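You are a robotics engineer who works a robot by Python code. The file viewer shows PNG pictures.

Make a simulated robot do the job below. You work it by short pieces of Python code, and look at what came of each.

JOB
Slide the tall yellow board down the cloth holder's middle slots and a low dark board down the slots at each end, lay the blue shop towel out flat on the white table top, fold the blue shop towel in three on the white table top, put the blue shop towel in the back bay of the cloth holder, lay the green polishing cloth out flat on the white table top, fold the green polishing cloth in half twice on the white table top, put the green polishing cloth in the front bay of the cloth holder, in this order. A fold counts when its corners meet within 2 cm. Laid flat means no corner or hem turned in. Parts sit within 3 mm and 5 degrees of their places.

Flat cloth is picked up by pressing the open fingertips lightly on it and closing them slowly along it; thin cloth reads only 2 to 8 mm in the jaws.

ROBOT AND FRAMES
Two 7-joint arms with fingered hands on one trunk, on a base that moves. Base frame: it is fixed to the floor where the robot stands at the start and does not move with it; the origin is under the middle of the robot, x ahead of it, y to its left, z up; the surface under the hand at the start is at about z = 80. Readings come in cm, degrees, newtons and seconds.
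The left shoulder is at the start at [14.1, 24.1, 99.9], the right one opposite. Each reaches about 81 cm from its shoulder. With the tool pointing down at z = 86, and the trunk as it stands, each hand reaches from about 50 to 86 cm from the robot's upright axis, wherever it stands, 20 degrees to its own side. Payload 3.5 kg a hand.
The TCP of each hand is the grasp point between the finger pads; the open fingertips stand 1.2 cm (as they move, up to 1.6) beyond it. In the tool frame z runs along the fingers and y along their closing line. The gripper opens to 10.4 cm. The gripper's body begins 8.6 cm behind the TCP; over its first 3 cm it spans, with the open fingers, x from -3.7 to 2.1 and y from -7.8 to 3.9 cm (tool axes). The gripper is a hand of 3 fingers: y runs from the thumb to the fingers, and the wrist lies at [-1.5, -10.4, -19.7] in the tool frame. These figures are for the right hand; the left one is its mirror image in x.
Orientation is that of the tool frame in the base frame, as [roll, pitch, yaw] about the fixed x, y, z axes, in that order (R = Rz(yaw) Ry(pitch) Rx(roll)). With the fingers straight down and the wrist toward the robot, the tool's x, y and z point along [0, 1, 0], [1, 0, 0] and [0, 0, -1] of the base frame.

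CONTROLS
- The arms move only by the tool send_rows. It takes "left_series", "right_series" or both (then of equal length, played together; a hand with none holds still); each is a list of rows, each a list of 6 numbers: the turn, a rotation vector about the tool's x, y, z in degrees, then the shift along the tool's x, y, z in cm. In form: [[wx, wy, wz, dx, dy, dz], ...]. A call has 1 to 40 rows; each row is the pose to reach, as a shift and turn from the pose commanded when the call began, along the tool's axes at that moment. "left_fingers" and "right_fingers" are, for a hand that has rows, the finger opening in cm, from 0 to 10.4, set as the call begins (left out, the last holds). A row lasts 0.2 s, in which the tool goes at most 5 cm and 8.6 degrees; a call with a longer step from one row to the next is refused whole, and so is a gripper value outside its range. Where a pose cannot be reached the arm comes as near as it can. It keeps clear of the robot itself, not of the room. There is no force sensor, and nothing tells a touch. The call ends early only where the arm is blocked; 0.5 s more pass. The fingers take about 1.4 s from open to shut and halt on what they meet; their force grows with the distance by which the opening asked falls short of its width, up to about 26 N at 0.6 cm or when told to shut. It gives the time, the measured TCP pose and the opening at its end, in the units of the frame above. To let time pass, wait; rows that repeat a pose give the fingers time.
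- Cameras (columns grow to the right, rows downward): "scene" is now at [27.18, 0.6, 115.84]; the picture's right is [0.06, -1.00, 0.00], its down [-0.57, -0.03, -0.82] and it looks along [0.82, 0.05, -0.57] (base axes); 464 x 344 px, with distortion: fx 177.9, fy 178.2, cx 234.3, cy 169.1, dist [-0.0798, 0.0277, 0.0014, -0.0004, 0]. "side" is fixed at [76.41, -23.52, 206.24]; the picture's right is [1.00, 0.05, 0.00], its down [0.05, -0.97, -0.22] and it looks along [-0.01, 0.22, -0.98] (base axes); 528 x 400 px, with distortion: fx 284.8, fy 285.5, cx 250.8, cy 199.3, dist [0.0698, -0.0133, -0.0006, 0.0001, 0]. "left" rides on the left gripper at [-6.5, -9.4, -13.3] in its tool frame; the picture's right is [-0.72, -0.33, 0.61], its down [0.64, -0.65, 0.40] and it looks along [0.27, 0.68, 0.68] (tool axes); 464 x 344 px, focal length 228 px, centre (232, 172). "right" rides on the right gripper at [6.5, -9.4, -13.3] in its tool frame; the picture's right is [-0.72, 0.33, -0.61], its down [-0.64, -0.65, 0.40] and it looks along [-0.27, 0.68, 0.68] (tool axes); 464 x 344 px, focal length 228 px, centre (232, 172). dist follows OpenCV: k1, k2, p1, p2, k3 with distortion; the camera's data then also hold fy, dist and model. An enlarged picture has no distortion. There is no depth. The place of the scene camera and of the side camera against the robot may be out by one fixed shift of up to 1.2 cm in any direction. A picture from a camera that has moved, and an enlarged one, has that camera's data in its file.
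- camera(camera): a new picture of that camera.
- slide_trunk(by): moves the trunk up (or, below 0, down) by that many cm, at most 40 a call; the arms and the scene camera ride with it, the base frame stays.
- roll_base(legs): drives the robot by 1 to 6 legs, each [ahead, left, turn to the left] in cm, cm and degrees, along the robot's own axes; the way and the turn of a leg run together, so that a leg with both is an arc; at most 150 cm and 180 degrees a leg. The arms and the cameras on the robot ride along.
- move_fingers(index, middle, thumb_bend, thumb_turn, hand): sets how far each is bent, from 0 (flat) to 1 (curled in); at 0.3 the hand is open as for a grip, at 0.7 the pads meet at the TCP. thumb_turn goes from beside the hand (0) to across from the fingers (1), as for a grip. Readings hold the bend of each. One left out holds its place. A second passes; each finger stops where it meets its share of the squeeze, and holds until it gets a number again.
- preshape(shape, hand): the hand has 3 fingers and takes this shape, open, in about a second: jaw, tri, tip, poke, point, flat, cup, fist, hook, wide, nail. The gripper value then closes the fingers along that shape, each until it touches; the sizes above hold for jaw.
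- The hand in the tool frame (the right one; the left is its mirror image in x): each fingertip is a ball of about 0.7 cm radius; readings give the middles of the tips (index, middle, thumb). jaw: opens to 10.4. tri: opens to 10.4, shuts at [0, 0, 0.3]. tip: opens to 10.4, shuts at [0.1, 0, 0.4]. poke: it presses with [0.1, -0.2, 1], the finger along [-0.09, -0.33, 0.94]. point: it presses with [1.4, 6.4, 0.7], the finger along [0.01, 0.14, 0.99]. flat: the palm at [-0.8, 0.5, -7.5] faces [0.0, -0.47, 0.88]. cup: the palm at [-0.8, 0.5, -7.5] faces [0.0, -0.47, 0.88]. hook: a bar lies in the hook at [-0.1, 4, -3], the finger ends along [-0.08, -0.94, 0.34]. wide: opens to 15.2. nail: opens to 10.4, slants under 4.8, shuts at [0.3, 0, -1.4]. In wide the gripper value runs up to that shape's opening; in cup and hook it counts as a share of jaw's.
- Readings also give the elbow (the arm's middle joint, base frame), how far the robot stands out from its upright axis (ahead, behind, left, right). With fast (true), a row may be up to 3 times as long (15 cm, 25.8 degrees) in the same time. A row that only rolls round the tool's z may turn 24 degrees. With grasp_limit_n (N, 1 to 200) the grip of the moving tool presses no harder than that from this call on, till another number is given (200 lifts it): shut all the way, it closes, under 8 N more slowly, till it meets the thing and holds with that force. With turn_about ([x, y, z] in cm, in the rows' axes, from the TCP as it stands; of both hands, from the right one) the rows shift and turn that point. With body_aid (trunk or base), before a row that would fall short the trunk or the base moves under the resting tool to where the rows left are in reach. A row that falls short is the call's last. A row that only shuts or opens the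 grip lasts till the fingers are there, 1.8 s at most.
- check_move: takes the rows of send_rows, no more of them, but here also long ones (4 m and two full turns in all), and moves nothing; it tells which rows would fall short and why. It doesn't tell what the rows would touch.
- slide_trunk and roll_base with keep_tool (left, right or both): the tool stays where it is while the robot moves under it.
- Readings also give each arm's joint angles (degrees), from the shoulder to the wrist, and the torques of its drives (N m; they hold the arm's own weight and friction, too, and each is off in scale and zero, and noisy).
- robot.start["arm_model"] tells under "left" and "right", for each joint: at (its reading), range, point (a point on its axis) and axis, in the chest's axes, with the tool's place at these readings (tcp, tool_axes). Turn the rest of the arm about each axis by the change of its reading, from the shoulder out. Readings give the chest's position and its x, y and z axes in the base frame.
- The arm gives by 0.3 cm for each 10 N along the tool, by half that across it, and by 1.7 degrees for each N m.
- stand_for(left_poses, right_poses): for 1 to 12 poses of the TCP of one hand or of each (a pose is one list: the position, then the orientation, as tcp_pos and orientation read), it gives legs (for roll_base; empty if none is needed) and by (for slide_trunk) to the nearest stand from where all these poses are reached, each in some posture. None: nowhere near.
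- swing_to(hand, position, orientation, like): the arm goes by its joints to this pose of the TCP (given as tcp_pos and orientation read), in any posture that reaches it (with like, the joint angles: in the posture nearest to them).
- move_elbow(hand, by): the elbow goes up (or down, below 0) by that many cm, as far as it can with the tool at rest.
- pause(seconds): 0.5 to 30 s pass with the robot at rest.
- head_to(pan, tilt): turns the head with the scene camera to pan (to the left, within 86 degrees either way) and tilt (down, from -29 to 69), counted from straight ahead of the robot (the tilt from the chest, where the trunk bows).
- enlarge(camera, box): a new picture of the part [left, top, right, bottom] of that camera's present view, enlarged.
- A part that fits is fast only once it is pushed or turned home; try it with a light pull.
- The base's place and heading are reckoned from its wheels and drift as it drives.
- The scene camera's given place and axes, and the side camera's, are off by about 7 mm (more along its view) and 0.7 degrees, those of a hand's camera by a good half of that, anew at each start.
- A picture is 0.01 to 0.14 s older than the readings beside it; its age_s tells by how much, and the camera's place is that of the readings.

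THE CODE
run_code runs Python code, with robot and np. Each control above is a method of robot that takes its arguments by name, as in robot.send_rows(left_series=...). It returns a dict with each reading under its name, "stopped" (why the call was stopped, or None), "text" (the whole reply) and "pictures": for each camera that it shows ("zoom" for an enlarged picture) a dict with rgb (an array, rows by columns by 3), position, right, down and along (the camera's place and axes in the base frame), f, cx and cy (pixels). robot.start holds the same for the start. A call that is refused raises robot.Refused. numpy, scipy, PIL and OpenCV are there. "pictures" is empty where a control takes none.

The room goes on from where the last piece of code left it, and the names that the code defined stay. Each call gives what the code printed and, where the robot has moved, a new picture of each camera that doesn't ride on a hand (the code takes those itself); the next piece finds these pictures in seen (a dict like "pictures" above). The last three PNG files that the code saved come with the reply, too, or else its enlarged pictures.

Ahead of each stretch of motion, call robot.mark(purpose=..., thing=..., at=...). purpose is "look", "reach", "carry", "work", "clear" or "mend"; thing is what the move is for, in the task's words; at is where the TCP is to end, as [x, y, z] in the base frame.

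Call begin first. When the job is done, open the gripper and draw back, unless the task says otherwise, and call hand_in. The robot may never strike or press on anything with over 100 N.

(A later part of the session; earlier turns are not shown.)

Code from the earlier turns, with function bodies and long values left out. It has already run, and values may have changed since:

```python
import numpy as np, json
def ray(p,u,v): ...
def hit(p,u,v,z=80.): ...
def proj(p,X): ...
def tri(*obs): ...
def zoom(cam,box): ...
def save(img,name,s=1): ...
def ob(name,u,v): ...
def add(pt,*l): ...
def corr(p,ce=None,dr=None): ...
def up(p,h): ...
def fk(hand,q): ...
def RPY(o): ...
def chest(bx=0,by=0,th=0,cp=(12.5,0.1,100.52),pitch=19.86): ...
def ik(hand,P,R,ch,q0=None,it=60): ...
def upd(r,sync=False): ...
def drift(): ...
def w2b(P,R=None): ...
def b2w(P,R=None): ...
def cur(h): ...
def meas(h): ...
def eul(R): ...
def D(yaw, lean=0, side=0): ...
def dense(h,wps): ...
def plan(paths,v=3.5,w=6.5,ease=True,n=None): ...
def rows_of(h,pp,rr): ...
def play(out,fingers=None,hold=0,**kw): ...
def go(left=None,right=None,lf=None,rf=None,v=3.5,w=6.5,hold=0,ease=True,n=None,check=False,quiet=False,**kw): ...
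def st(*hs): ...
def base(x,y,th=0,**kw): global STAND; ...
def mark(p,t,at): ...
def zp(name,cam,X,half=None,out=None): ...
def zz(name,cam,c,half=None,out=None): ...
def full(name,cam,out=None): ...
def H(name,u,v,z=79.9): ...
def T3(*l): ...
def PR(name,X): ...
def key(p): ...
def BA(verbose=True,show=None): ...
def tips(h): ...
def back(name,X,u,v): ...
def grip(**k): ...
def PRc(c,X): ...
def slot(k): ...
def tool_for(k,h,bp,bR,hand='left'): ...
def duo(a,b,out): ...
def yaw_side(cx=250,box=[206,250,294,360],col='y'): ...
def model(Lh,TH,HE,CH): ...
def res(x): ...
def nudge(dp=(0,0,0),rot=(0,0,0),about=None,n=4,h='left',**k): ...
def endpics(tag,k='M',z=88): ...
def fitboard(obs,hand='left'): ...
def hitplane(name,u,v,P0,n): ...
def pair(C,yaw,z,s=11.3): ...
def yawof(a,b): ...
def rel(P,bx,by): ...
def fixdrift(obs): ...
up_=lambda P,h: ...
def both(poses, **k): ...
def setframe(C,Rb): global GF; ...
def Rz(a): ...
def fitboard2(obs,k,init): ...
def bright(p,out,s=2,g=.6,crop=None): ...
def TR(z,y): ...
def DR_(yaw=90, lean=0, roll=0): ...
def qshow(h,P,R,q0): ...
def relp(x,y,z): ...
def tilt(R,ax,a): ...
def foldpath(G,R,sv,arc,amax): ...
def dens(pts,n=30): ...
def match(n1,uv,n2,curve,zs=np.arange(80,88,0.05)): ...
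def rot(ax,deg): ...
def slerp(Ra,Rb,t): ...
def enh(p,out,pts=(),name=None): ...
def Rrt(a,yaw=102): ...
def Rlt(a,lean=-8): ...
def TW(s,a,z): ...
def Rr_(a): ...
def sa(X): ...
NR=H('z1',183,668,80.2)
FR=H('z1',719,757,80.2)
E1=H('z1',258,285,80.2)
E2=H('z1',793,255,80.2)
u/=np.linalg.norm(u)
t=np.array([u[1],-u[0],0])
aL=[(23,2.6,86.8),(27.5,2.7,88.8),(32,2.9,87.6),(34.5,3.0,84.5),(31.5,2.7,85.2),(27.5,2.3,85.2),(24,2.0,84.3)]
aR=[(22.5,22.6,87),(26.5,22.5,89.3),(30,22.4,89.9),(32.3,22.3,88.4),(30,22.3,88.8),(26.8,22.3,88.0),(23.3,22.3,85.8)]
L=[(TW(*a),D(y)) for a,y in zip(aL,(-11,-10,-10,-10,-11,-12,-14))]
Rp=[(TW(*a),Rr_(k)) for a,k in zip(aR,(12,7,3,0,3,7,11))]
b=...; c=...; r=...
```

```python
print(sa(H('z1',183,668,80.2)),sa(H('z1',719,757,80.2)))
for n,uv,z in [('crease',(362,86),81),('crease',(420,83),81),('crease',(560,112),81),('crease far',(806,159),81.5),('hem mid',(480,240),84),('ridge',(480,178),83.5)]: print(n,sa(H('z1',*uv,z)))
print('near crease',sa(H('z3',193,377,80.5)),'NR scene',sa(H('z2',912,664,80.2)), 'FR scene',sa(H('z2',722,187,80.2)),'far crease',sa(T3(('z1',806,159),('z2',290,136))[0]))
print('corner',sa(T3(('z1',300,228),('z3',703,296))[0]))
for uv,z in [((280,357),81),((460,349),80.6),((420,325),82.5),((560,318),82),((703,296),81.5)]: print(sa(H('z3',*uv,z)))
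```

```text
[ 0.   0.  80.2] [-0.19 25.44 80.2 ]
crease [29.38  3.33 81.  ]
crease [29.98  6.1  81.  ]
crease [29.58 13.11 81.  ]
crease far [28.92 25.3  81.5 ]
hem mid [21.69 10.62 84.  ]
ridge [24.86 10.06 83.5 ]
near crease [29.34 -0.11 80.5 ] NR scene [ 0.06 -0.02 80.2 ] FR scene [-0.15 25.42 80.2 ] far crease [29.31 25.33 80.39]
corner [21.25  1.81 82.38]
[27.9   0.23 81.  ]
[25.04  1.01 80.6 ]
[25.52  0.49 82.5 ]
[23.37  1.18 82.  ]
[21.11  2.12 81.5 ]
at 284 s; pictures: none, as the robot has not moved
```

```python
mark('work','blue shop towel',TW(21.2,22.6,84.3))
r=go(left=[(TW(23.0,1.8,84.1),D(-15))],right=[(TW(21.3,22.6,84.4),Rr_(13))],v=0.9,w=3)
aL=[(22.3,1.7,84.1),(17.5,1.5,83.7),(13,1.5,84.5),(11,1.5,88)]
aR=[(20.6,22.7,84.3),(16,23,83.8),(11.5,23,84.6),(9.5,23,88.5)]
L=[(TW(*a),D(y)) for a,y in zip(aL,(-15,-14,-12,-8))]; Rp=[(TW(*a),Rr_(k)) for a,k in zip(aR,(12,6,0,0))]
r=go(left=L,right=Rp,v=1.2,w=3,check=True)
if 'every row' in r['text']:
    mark('clear','blue shop towel',Rp[-1][0])
    r=go(left=L,right=Rp,v=1.2,w=3,lf=3.0,rf=3.5)
    b=zp('z2','scene',np.array([68,8,82]),half=110,out='a.png'); bright(b,'a.png')
    a=zp('z1','side',np.array([72,5,82]),half=56,out='c.png'); bright(a,'c.png')
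```

```text
left t 285.0 [61.01 14.44 84.27] [-179.8   -0.5  -14.8] err [ 0.39 -0.02  0.17] [ 0.06 -0.53  0.2 ] w 0.01 q [ 90  27 -60 115  95 -81 -21] elb [57. 50. 92.]
right t 285.0 [80.5  10.83 84.31] [167.3  -1.  173.3] err [-0.62  0.31 -0.09] [-0.2   0.85  0.29] w 0.0 q [ 98  25 -67  75 106 -65 -41] elb [ 59. -20.  96.]
check 15 every row is in reach
left fingertips at the last pose, as now bent (base frame): [[57.6, 4.1, 87.6], [59.6, 3.5, 87.5], [58.7, 4.5, 87.7]]
right fingertips at the last pose, as now bent (base frame): [[79.0, 0.7, 88.1], [80.7, 0.5, 88.1], [79.5, -0.3, 88.1]]
left t 288.6 [59.06  2.54 87.96] [-180.    0.   -8.] err [ 0.03 -0.02 -0.04] [ 0. -0.  0.] w 3.17 q [ 99   6 -65 105  87 -79  -2] elb [60. 40. 96.]
right t 288.6 [80.27 -1.25 88.52] [180.    0.2 172.9] err [0.03 0.   0.02] [-0.02 -0.2  -0.1 ] w 3.44 q [106  35 -68  75 107 -81 -42] elb [ 57. -24. 100.]
at 289 s; pictures: scene, side, a.png, c.png
```

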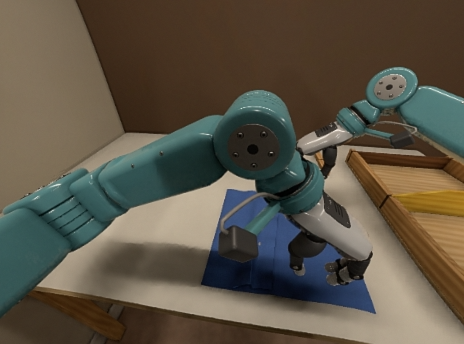

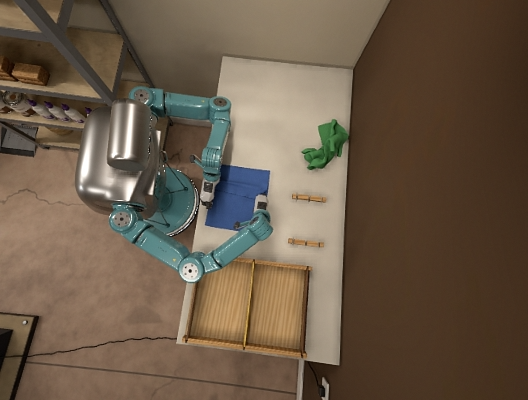

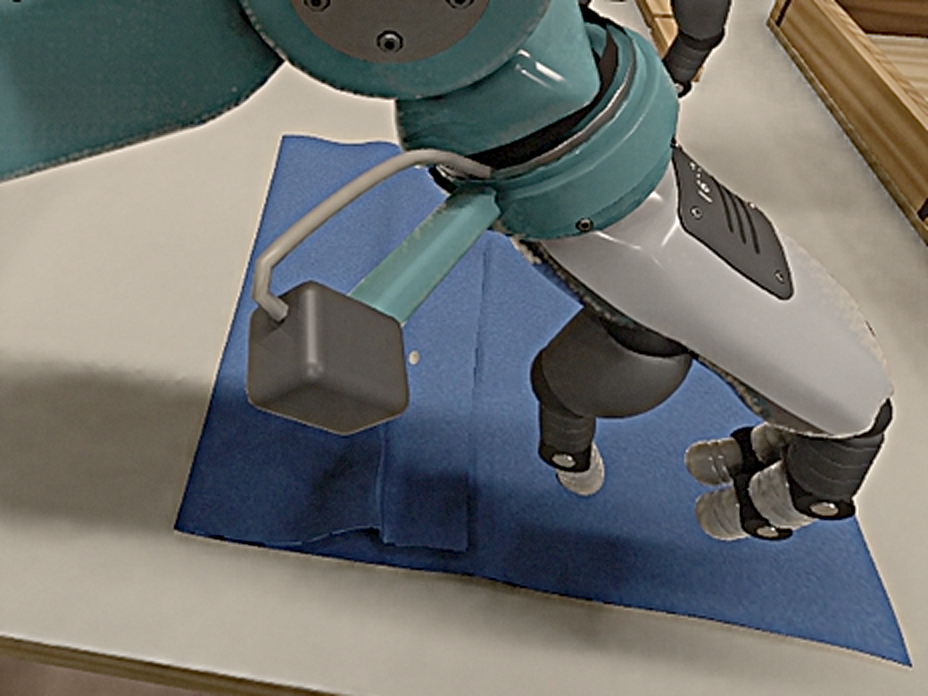

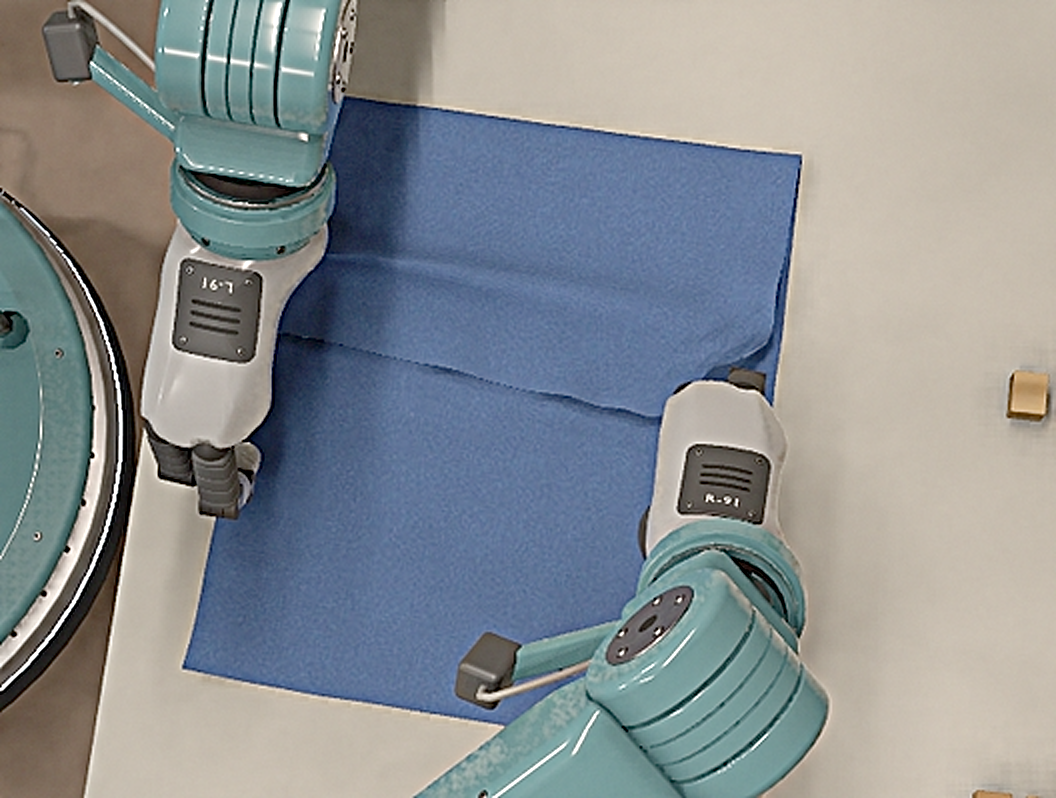

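```python
b=zp('z3','right',TW(16,22,81),half=80,out='a.png'); enh(b,'a.png')
c=zp('z4','scene',TW(19,2,81),half=42,out='b.png'); enh(c,'b.png')
c=zp('z5','side',TW(17,22,81),half=18,out='c.png'); enh(c,'c.png')
for n,uv,z in [('crease',(345,97),80.6),('crease far',(802,155),81.5),('hem',(285,333),80.5),('hem',(480,378),80.5),('hem',(655,418),80.5),('diag',(772,340),81)]: print(n,sa(H('z1',*uv,z)))
print('near crease',sa(H('z2',174,528,80.5)),'corner',sa(H('z2',467,549,80.4)))
```

```text
crease [28.83  2.54 80.6 ]
crease far [29.09 25.08 81.5 ]
hem [16.63  1.81 80.5 ]
hem [15.9  11.44 80.5 ]
hem [15.28 20.02 80.5 ]
diag [19.83 24.98 81.  ]
near crease [29.02 -0.36 80.5 ] corner [16.64  0.98 80.4 ]
at 289 s; pictures: a.png, b.png, c.png
```

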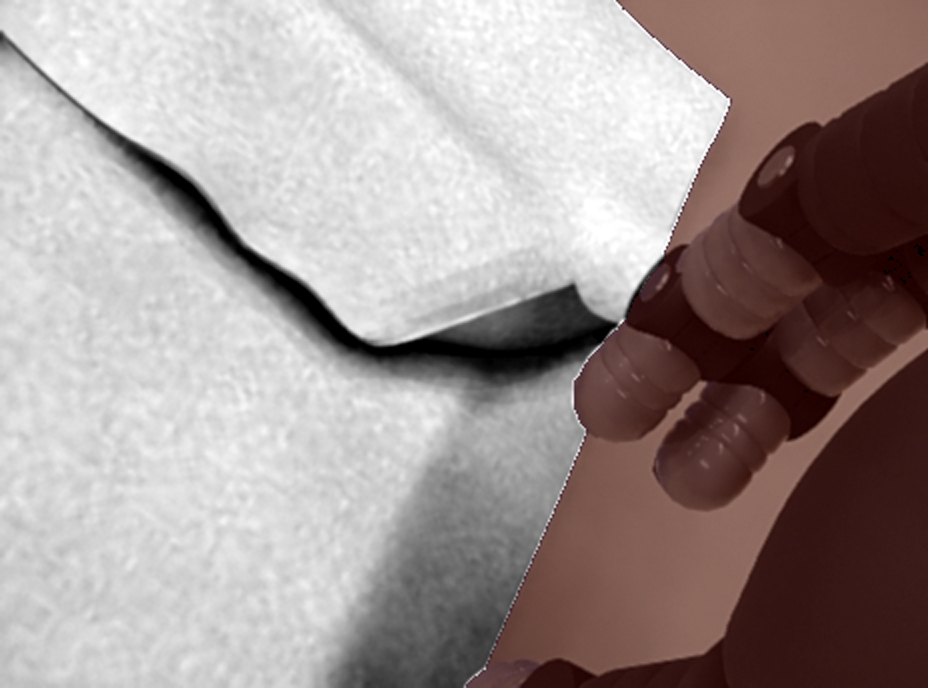

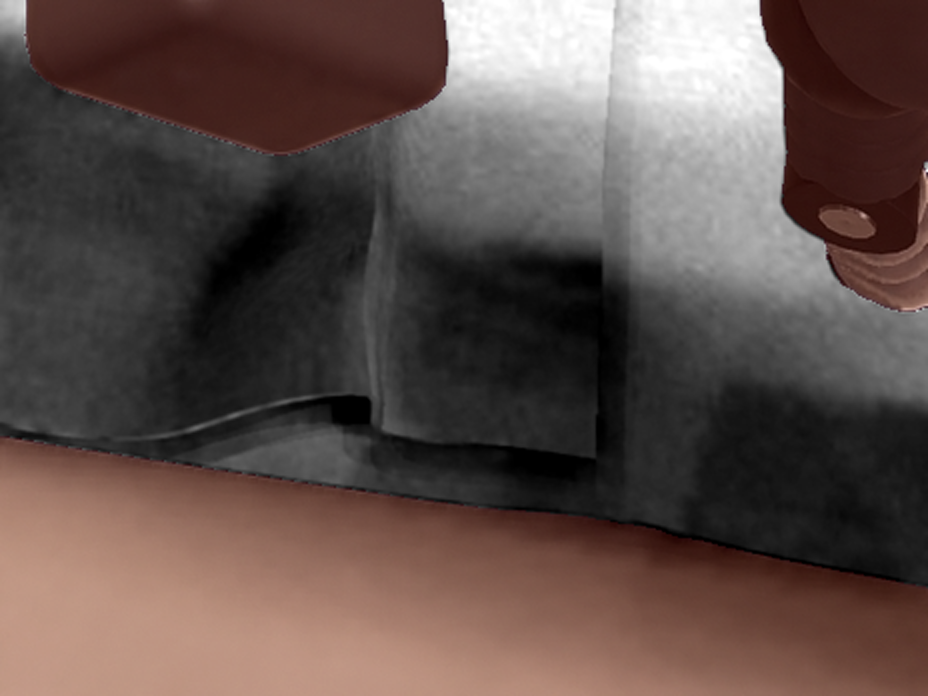

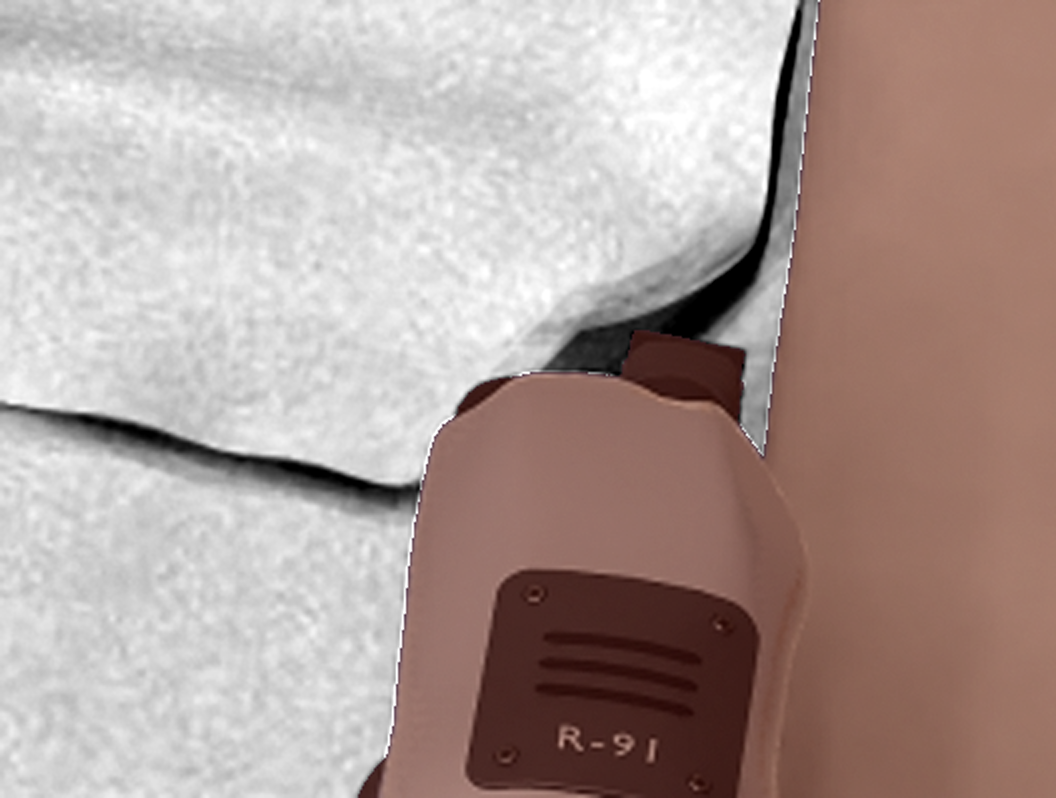

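```python
print('tip',sa(T3(('z3',574,286),('z5',575,333))[0]),'ends',sa(H('z3',375,345,80.6)),sa(H('z5',755,245,81)))
RLs=D(-6); RRs=D(165)
def ftcp(h,R,F,op):   # TCP that puts the mean of index/middle tips over F
    return F-R[:,1]*(op/2+0.7)+R[:,0]*(0.25 if h=='right' else -0.25)
fL=[(20,2.6,86.0),(24.8,2.6,83.5),(24.5,2.6,81.9),(21,2.5,81.8),(17.5,2.3,81.75)]
fR=[(18,21,87.5),(21.8,19.4,85),(21.3,19.6,82.6),(18,22.4,82.2),(14.8,25.2,81.9)]
L=[(ftcp('left',RLs,TW(*a),3.1),RLs) for a in fL]; Rp=[(ftcp('right',RRs,TW(*a),3.4),RRs) for a in fR]
r=go(left=L,right=Rp,v=1.3,w=4,check=True)
if 'every row' in r['text']:
    mark('work','blue shop towel',Rp[-1][0])
    r=go(left=L,right=Rp,v=1.3,w=4)
    b=zp('z3','right',TW(16,22,81),half=80,out='a.png'); enh(b,'a.png')
    c=zp('z4','scene',TW(20,2,81),half=48,out='b.png'); enh(c,'b.png')
    a=zp('z1','side',np.array([72,5,82]),half=56,out='c.png'); bright(a,'c.png')
```

```text
tip [17.33 22.56 83.17] ends [14.94 20.58 80.6 ] [19.81 24.89 81.  ]
check 26 every row is in reach
left fingertips at the last pose, as now bent (base frame): [[58.8, 10.6, 81.3], [60.5, 10.4, 81.3], [59.8, 15.0, 81.4]]
right fingertips at the last pose, as now bent (base frame): [[81.5, 5.9, 81.5], [83.1, 5.5, 81.5], [80.8, 0.8, 81.6]]
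left t 294.2 [60.55 11.01 81.77] [179.9  -0.2  -5.9] err [ 0.04 -0.19  0.02] [-0.12 -0.19  0.1 ] w 3.17 q [ 88  23 -64 117  84 -77  -9] elb [57. 48. 91.]
right t 294.2 [82.17  1.48 81.93] [-179.9    0.2  165.2] err [ 0.03 -0.04  0.03] [-0.15 -0.17  0.2 ] w 3.44 q [100  32 -72  76 100 -71 -36] elb [ 58. -23.  97.]
at 294 s; pictures: scene, side, a.png, b.png, c.png
```

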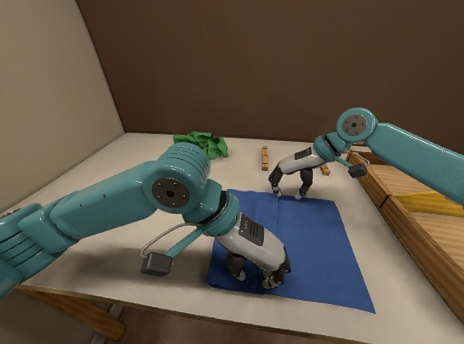

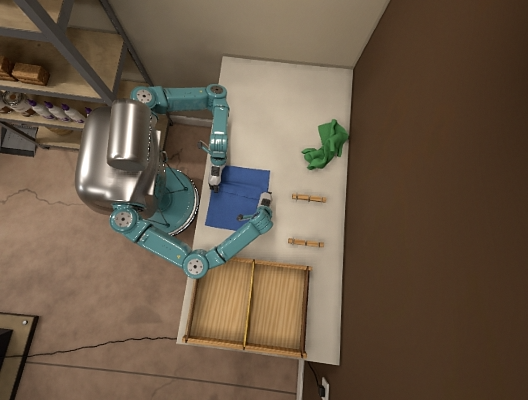

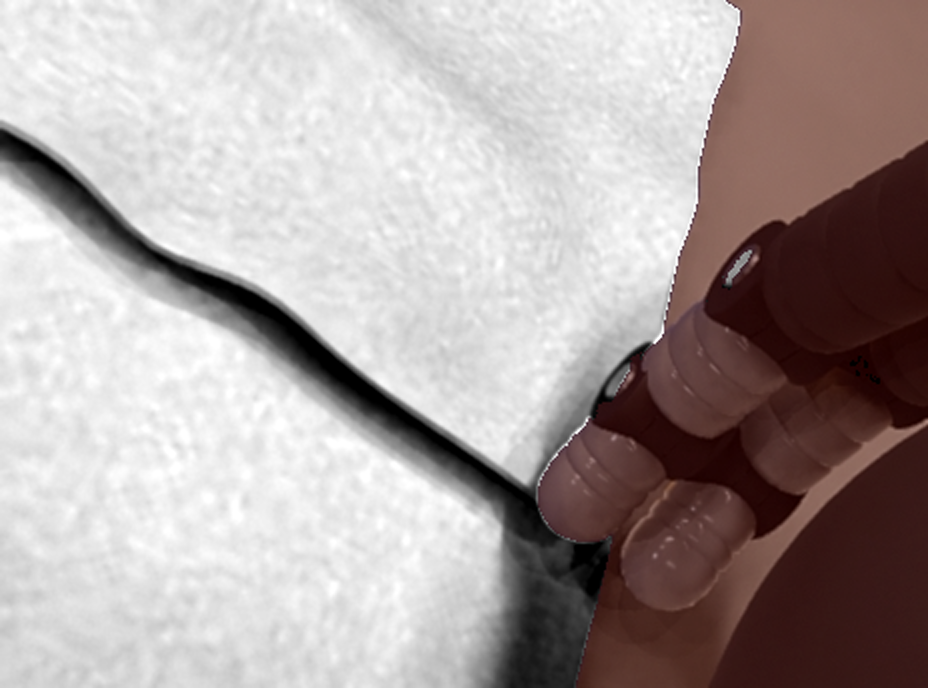

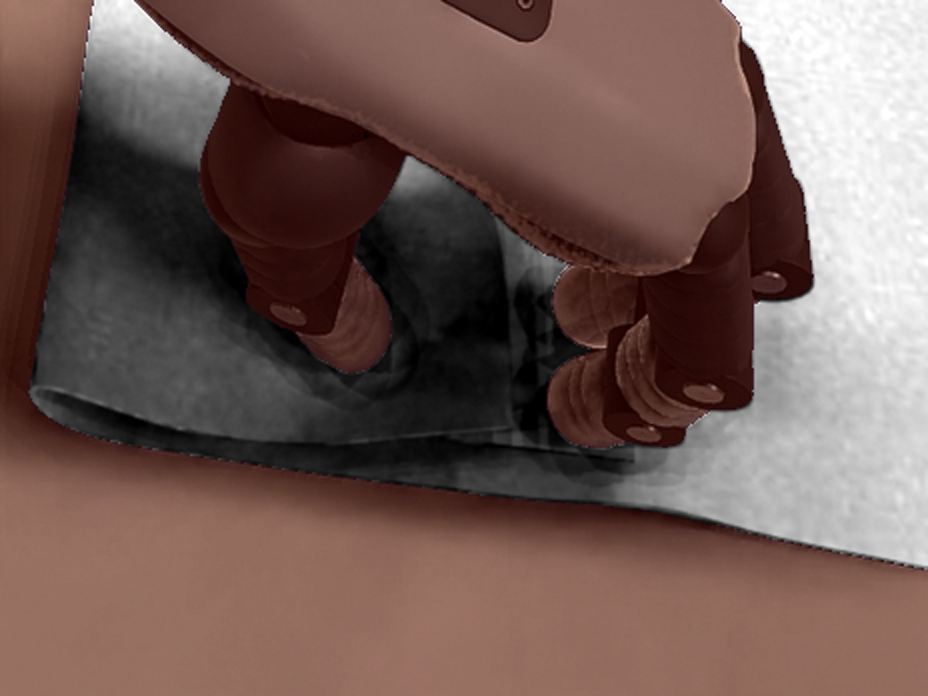

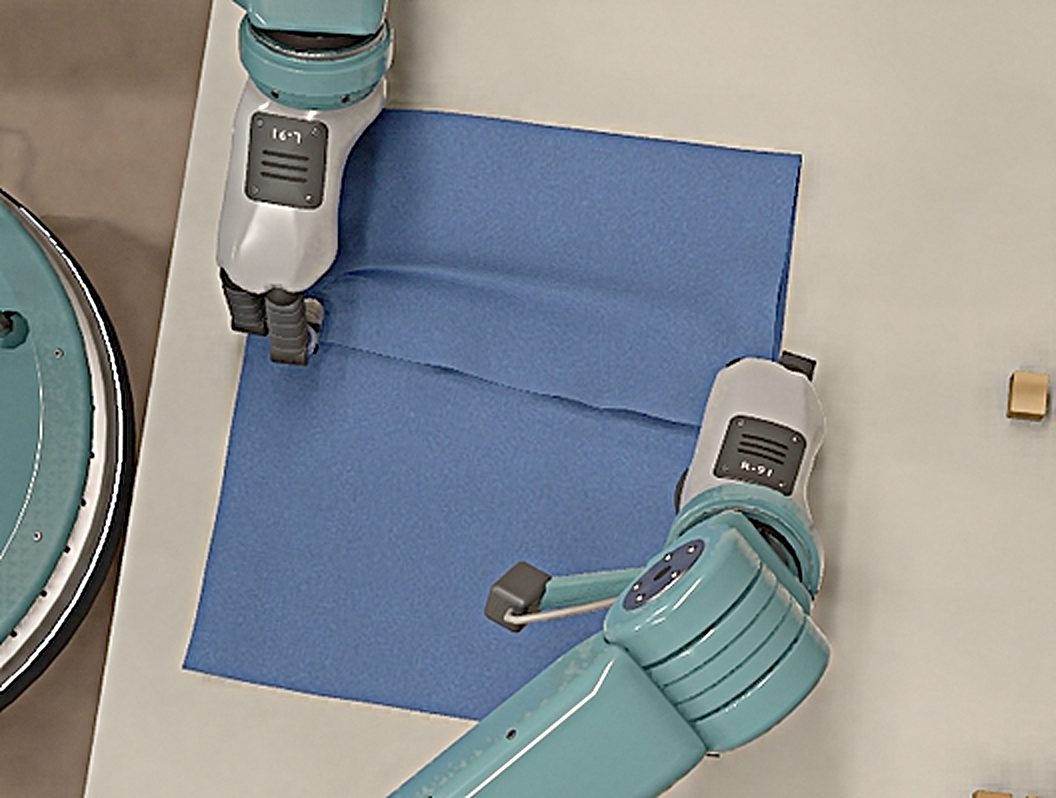

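```python
print('crease',sa(H('z4',32,400,81.2)),sa(H('z4',90,440,80.2)),'pleat',sa(H('z4',510,430,81.2)),'corner',sa(H('z4',633,461,80.4)))
print([sa(x) for x in tips('left')])
P,_=cur('left'); RLt=rot(t,-2.0)@RLs
P1=P+u*0.25; P1[2]=81.2
mark('work','blue shop towel',P1)
r=go(left=[(P1,RLt)],right=[(cur('right')[0]+np.array([0,-2.5,3.0]),RRs)],n=3)
print([sa(x) for x in tips('left')])
r=go(left=[(P1-u*0.4,RLt)],n=3,lf=4.7,grasp_limit_n=7.5)
print([sa(x) for x in tips('left')])
c=zp('z4','scene',TW(20,2,81),half=48,out='b.png'); enh(c,'b.png')
a=zp('z1','side',np.array([72,5,82]),half=56,out='c.png'); bright(a,'c.png')
b=zp('z3','right',TW(16,22,81),half=80,out='a.png'); enh(b,'a.png')
```

```text
crease [27.79 -0.38 81.2 ] [26.72 -0.49 80.2 ] pleat [19.03  0.61 81.2 ] corner [16.71  0.8  80.4 ]
[array([17.37,  1.49, 81.39]), array([17.29,  3.19, 81.41]), array([21.86,  2.1 , 81.48])]
left t 295.4 [60.51 11.36 81.47] [178.4  -0.1  -6. ] err [-0.03 -0.09  0.27] [ 0.39 -0.15  0.  ] w 3.17 q [ 86  25 -63 118  84 -76 -10] elb [57. 49. 90.]
right t 295.4 [82.12 -0.93 84.85] [-179.9    0.3  165.1] err [-0.02  0.04 -0.05] [-0.17 -0.26  0.1 ] w 3.44 q [103  35 -69  75 102 -75 -37] elb [ 57. -24.  98.]
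[array([17.7 ,  1.41, 81.15]), array([17.62,  3.11, 81.17]), array([22.07,  1.97, 81.18])]
left t 296.6 [60.59 11.06 81.48] [178.5  -0.1  -5.9] err [0.1  0.01 0.28] [ 0.49 -0.16  0.1 ] w 5.11 q [ 87  24 -64 117  84 -76 -10] elb [57. 49. 90.]
[array([16.45,  1.54, 81.13]), array([16.53,  3.25, 81.14]), array([23.2 ,  2.18, 81.09])]
at 297 s; pictures: scene, side, b.png, c.png, a.png
```

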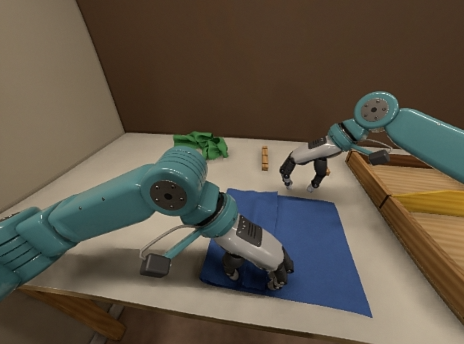

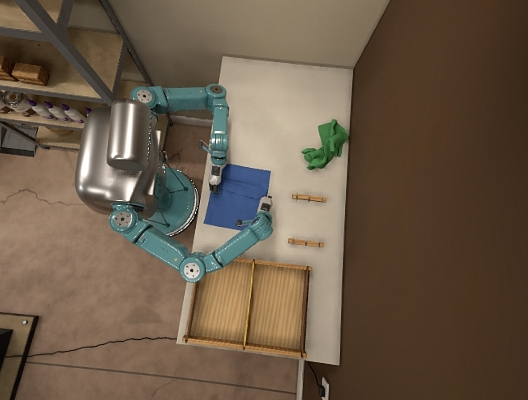

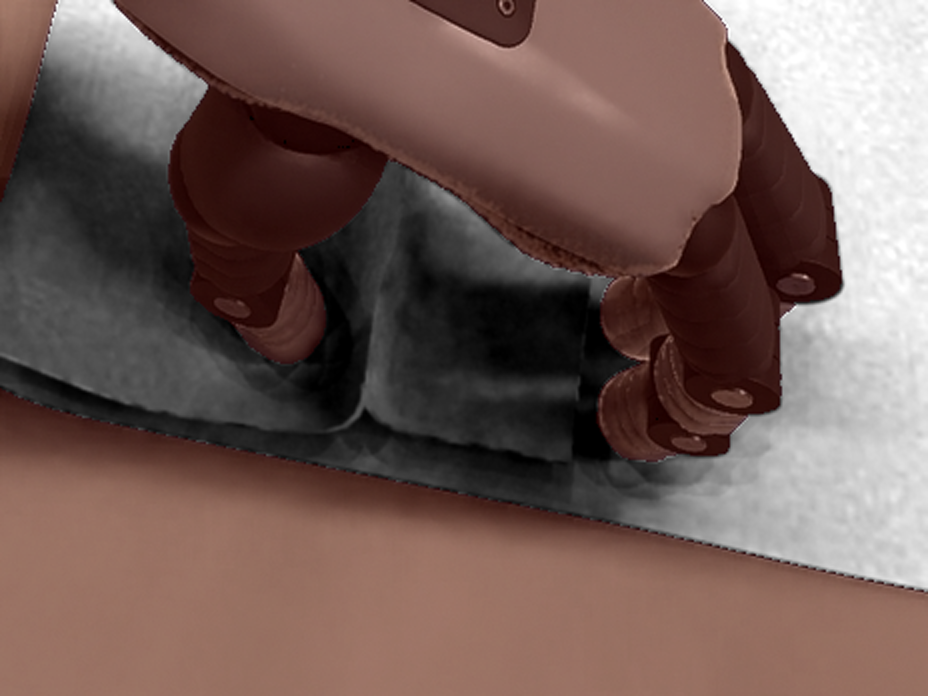

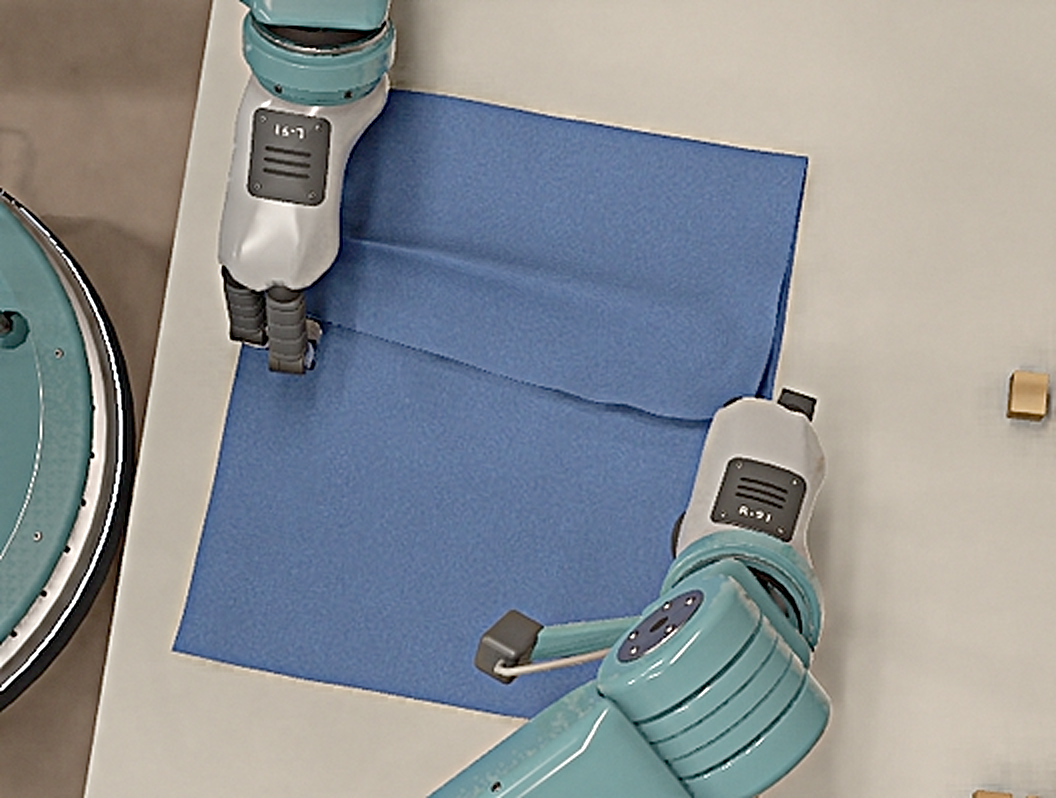

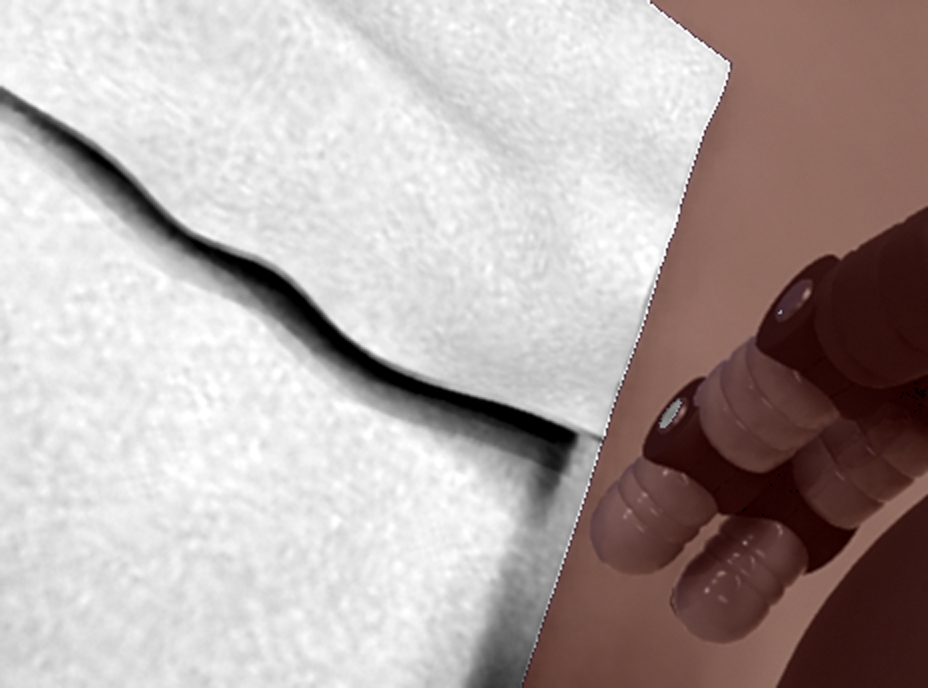

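```python
def reframe(nr,fr):
    global NR,FR,u,t
    NR=nr;FR=fr; t=(FR-NR)*[1,1,0]; t/=np.linalg.norm(t); u=np.array([-t[1],t[0],0])
NRn=H('z1',173,650,80.2); E=H('z1',527,716,80.2); reframe(NRn,NRn+(E-NRn)/np.linalg.norm(E-NRn)*25.4); print(NR,FR,u)
print('corner',sa(H('z4',571,461,80.5)),'ruck',sa(H('z4',365,410,81.2)),'crease',sa(H('z1',390,89,81)),sa(H('z1',808,157,81.5)),'far corner',sa(T3(('z1',752,400),('z3',603,438))[0]))
print([sa(x) for x in tips('left')])
RLt=rot(t,-1.0)@D(-8)
P0=cur('left')[0]; P1=TW(21.3,2.3,81.15)
mark('work','blue shop towel',P1)
r=go(left=[(up_(P0,1.3)+u*0.3,RLt),(up_(P1,1.6),RLt)],v=0.8,lf=3.2,quiet=True)
r=go(left=[(P1,RLt)],n=3)
print([sa(x) for x in tips('left')])
r=go(left=[(P1-u*1.0,RLt)],n=4,lf=5.0)
print([sa(x) for x in tips('left')])
c=zp('z4','scene',TW(20,2,81),half=52,out='b.png'); enh(c,'b.png')
a=zp('z1','side',np.array([72,5,82]),half=56,out='c.png'); bright(a,'c.png')
```

```text
[55.81 -7.39 80.2 ] [ 80.98 -10.83  80.2 ] [0.14 0.99 0.  ]
corner [17.12  0.72 80.5 ] ruck [20.95  0.53 81.2 ] crease [28.82  4.54 81.  ] [28.98 25.22 81.5 ] far corner [16.4  25.04 80.85]
[array([15.75,  1.74, 81.13]), array([15.87,  3.44, 81.14]), array([22.51,  2.19, 81.09])]
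left t 299.4 [60.91 13.14 81.34] [179.1   0.   -7.7] err [-0.06 -0.26  0.19] [ 0.1  -0.01  0.3 ] w 3.31 q [ 87  28 -63 118  88 -76 -14] elb [57. 51. 91.]
[array([18.81,  1.69, 80.95]), array([18.71,  3.39, 81.04]), array([23.4 ,  2.26, 80.91])]
left t 300.7 [60.88 12.28 81.27] [179.2  -0.3  -7.6] err [ 0.04 -0.13  0.12] [ 0.16 -0.32  0.4 ] w 4.58 q [ 87  26 -64 117  87 -76 -13] elb [57. 50. 91.]
[array([17.13,  1.73, 80.94]), array([17.21,  3.47, 81.01]), array([22.92,  2.3 , 80.93])]
at 301 s; pictures: scene, side, b.png, c.png
```

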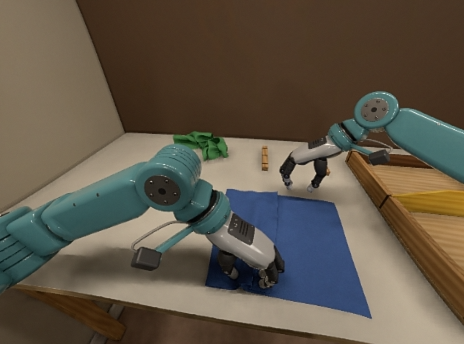

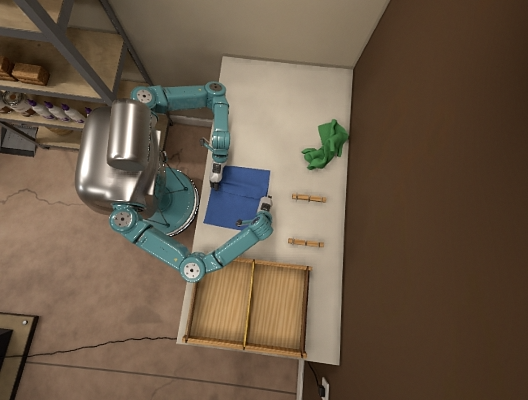

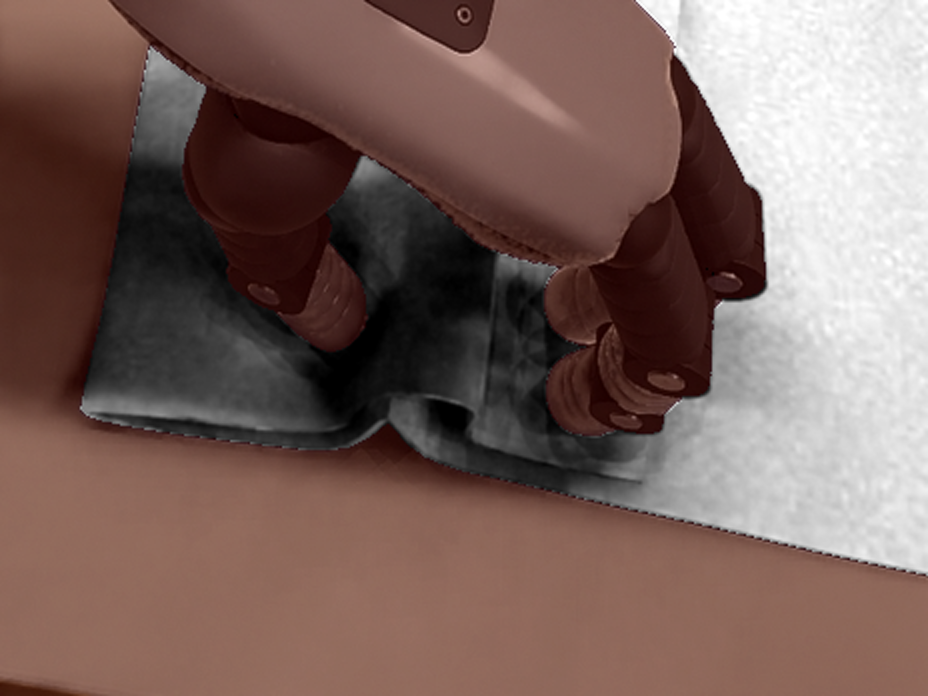

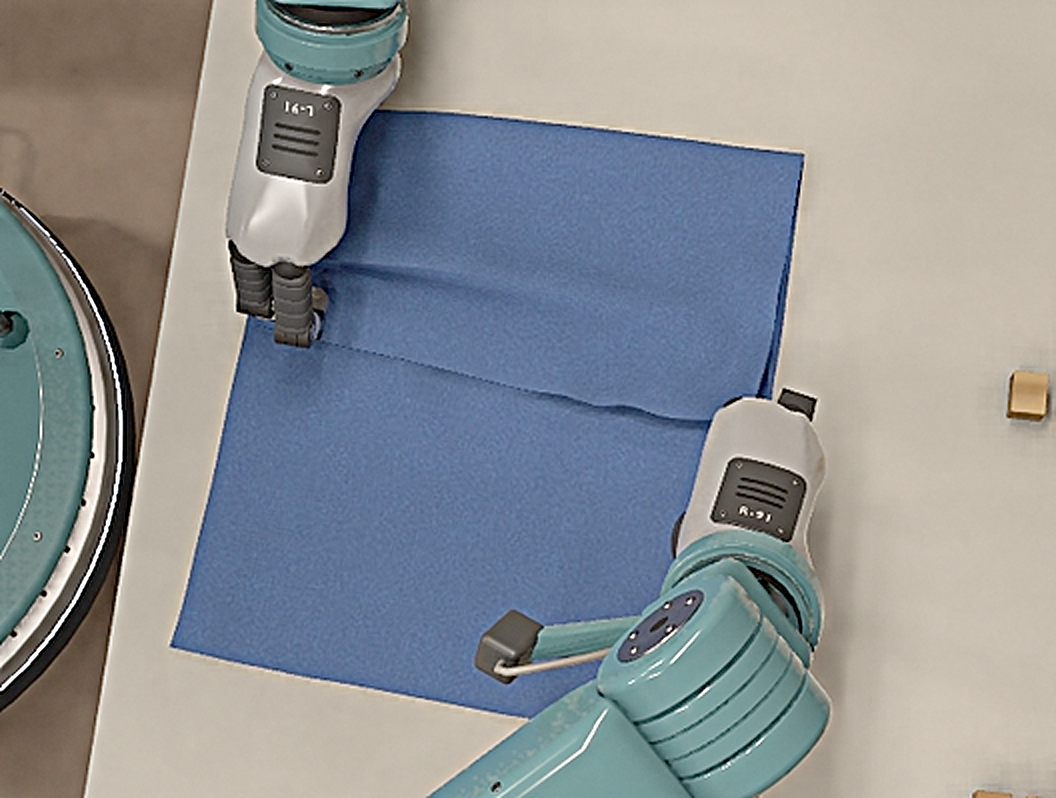

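```python
r=go(left=[(P1-u*0.9,RLt)],n=4,lf=7.3)
print([sa(x) for x in tips('left')])
c=zp('z4','scene',TW(20,2,81),half=56,out='b.png'); enh(c,'b.png')
a=zp('z1','side',np.array([72,5,82]),half=56,out='c.png'); bright(a,'c.png')
```

```text
left t 303.0 [60.83 12.43 81.35] [179.2  -0.3  -7.6] err [-0.02 -0.08  0.2 ] [ 0.16 -0.32  0.4 ] w 6.53 q [ 87  26 -63 117  87 -76 -13] elb [57. 50. 90.]
[array([16.81,  1.73, 80.98]), array([16.22,  3.38, 81.01]), array([24.28,  2.37, 80.97])]
at 303 s; pictures: scene, side, b.png, c.png
```

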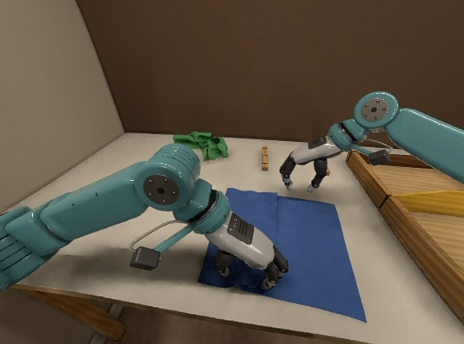

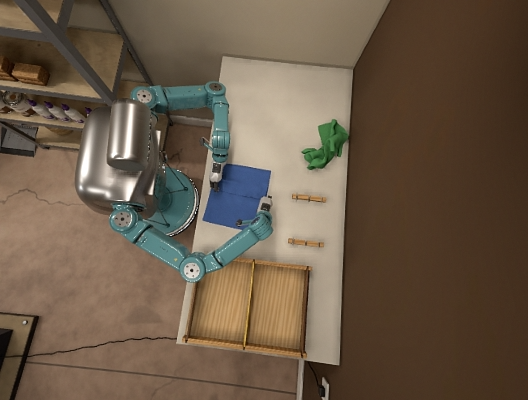

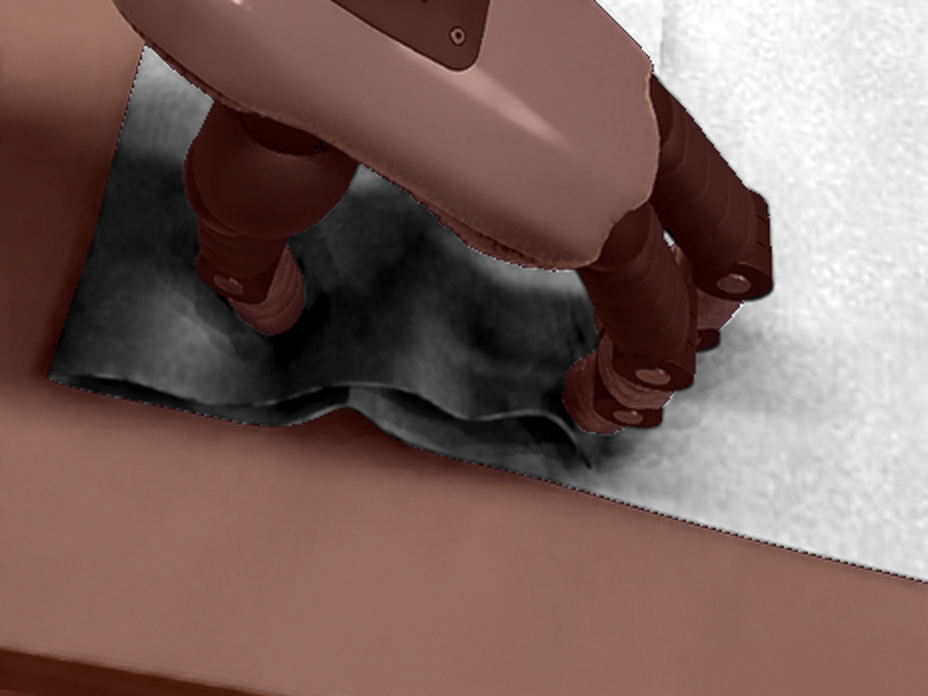

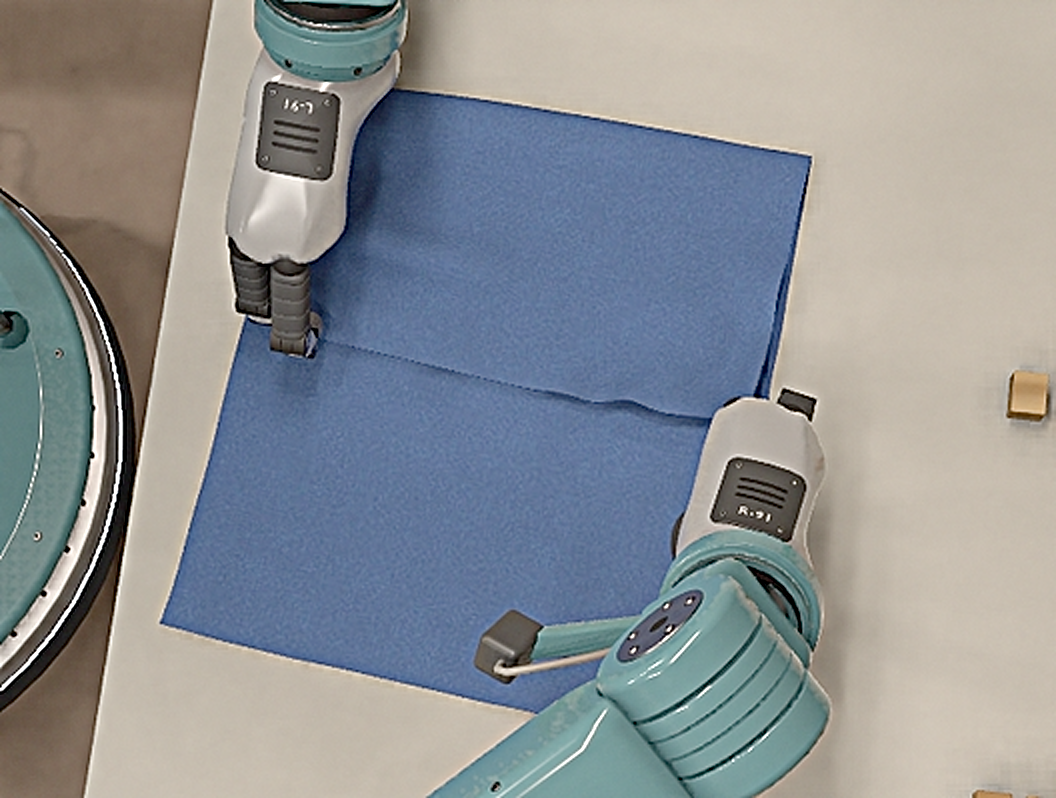

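```python
NRn=H('z1',161,623,80.2); E=H('z1',537,712,80.2); reframe(NRn,NRn+(E-NRn)/np.linalg.norm(E-NRn)*25.4); print(NR,FR,u,np.degrees(np.arctan2(t[1],t[0])))
P0=cur('left')[0]; Q0,RQ=cur('right')
RLn=D(0); RRn=D(168)
L=[(up_(P0,3.5),RLt),(TW(10,2.4,86.5),D(-4)),(TW(3.0,2.2,85.5),RLn)]
Rp=[(up_(Q0,0.5),RQ),(TW(5,23.8,85.8),RRn),(TW(2.6,23.3,85.5),RRn)]
r=go(left=L,right=Rp,v=1.8,w=4,check=True)
if 'every row' in r['text']:
    mark('reach','blue shop towel',L[-1][0])
    r=go(left=L[:1],right=Rp[:1],v=1.5,quiet=True)
    r=go(left=L[1:],right=Rp[1:],v=2.2,w=4,lf=3.2,rf=3.2)
    c=zp('z4','scene',TW(20,2,81),half=56,out='b.png'); enh(c,'b.png')
    a=zp('z1','side',np.array([72,5,82]),half=56,out='c.png'); bright(a,'c.png')
    b=zp('z3','right',TW(8,22,81),half=140,out='a.png'); bright(b,'a.png')
```

```text
[55.14 -6.14 80.2 ] [ 80.11 -10.79  80.2 ] [0.18 0.98 0.  ] -10.529717802550419
check 14 every row is in reach
left fingertips at the last pose, as now bent (base frame): [[56.6, -5.6, 85.0], [58.3, -6.2, 85.0], [57.1, 1.8, 85.1]]
right fingertips at the last pose, as now bent (base frame): [[77.9, -3.5, 85.1], [79.5, -3.8, 85.1], [77.5, -8.6, 85.2]]
left t 306.8 [57.72 -3.79 85.37] [-179.7    0.4    0.3] err [-0.14 -0.19 -0.13] [0.3 0.4 0.3] w 3.26 q [101  -3 -73 100  78 -72  11] elb [60. 35. 96.]
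right t 306.8 [78.62 -7.92 85.41] [179.9   0.2 167.8] err [ 0.1  -0.07 -0.09] [ 0.06 -0.22 -0.2 ] w 3.25 q [101  47 -67  83 107 -78 -43] elb [ 54. -30.  98.]
at 307 s; pictures: scene, side, b.png, c.png, a.png
```

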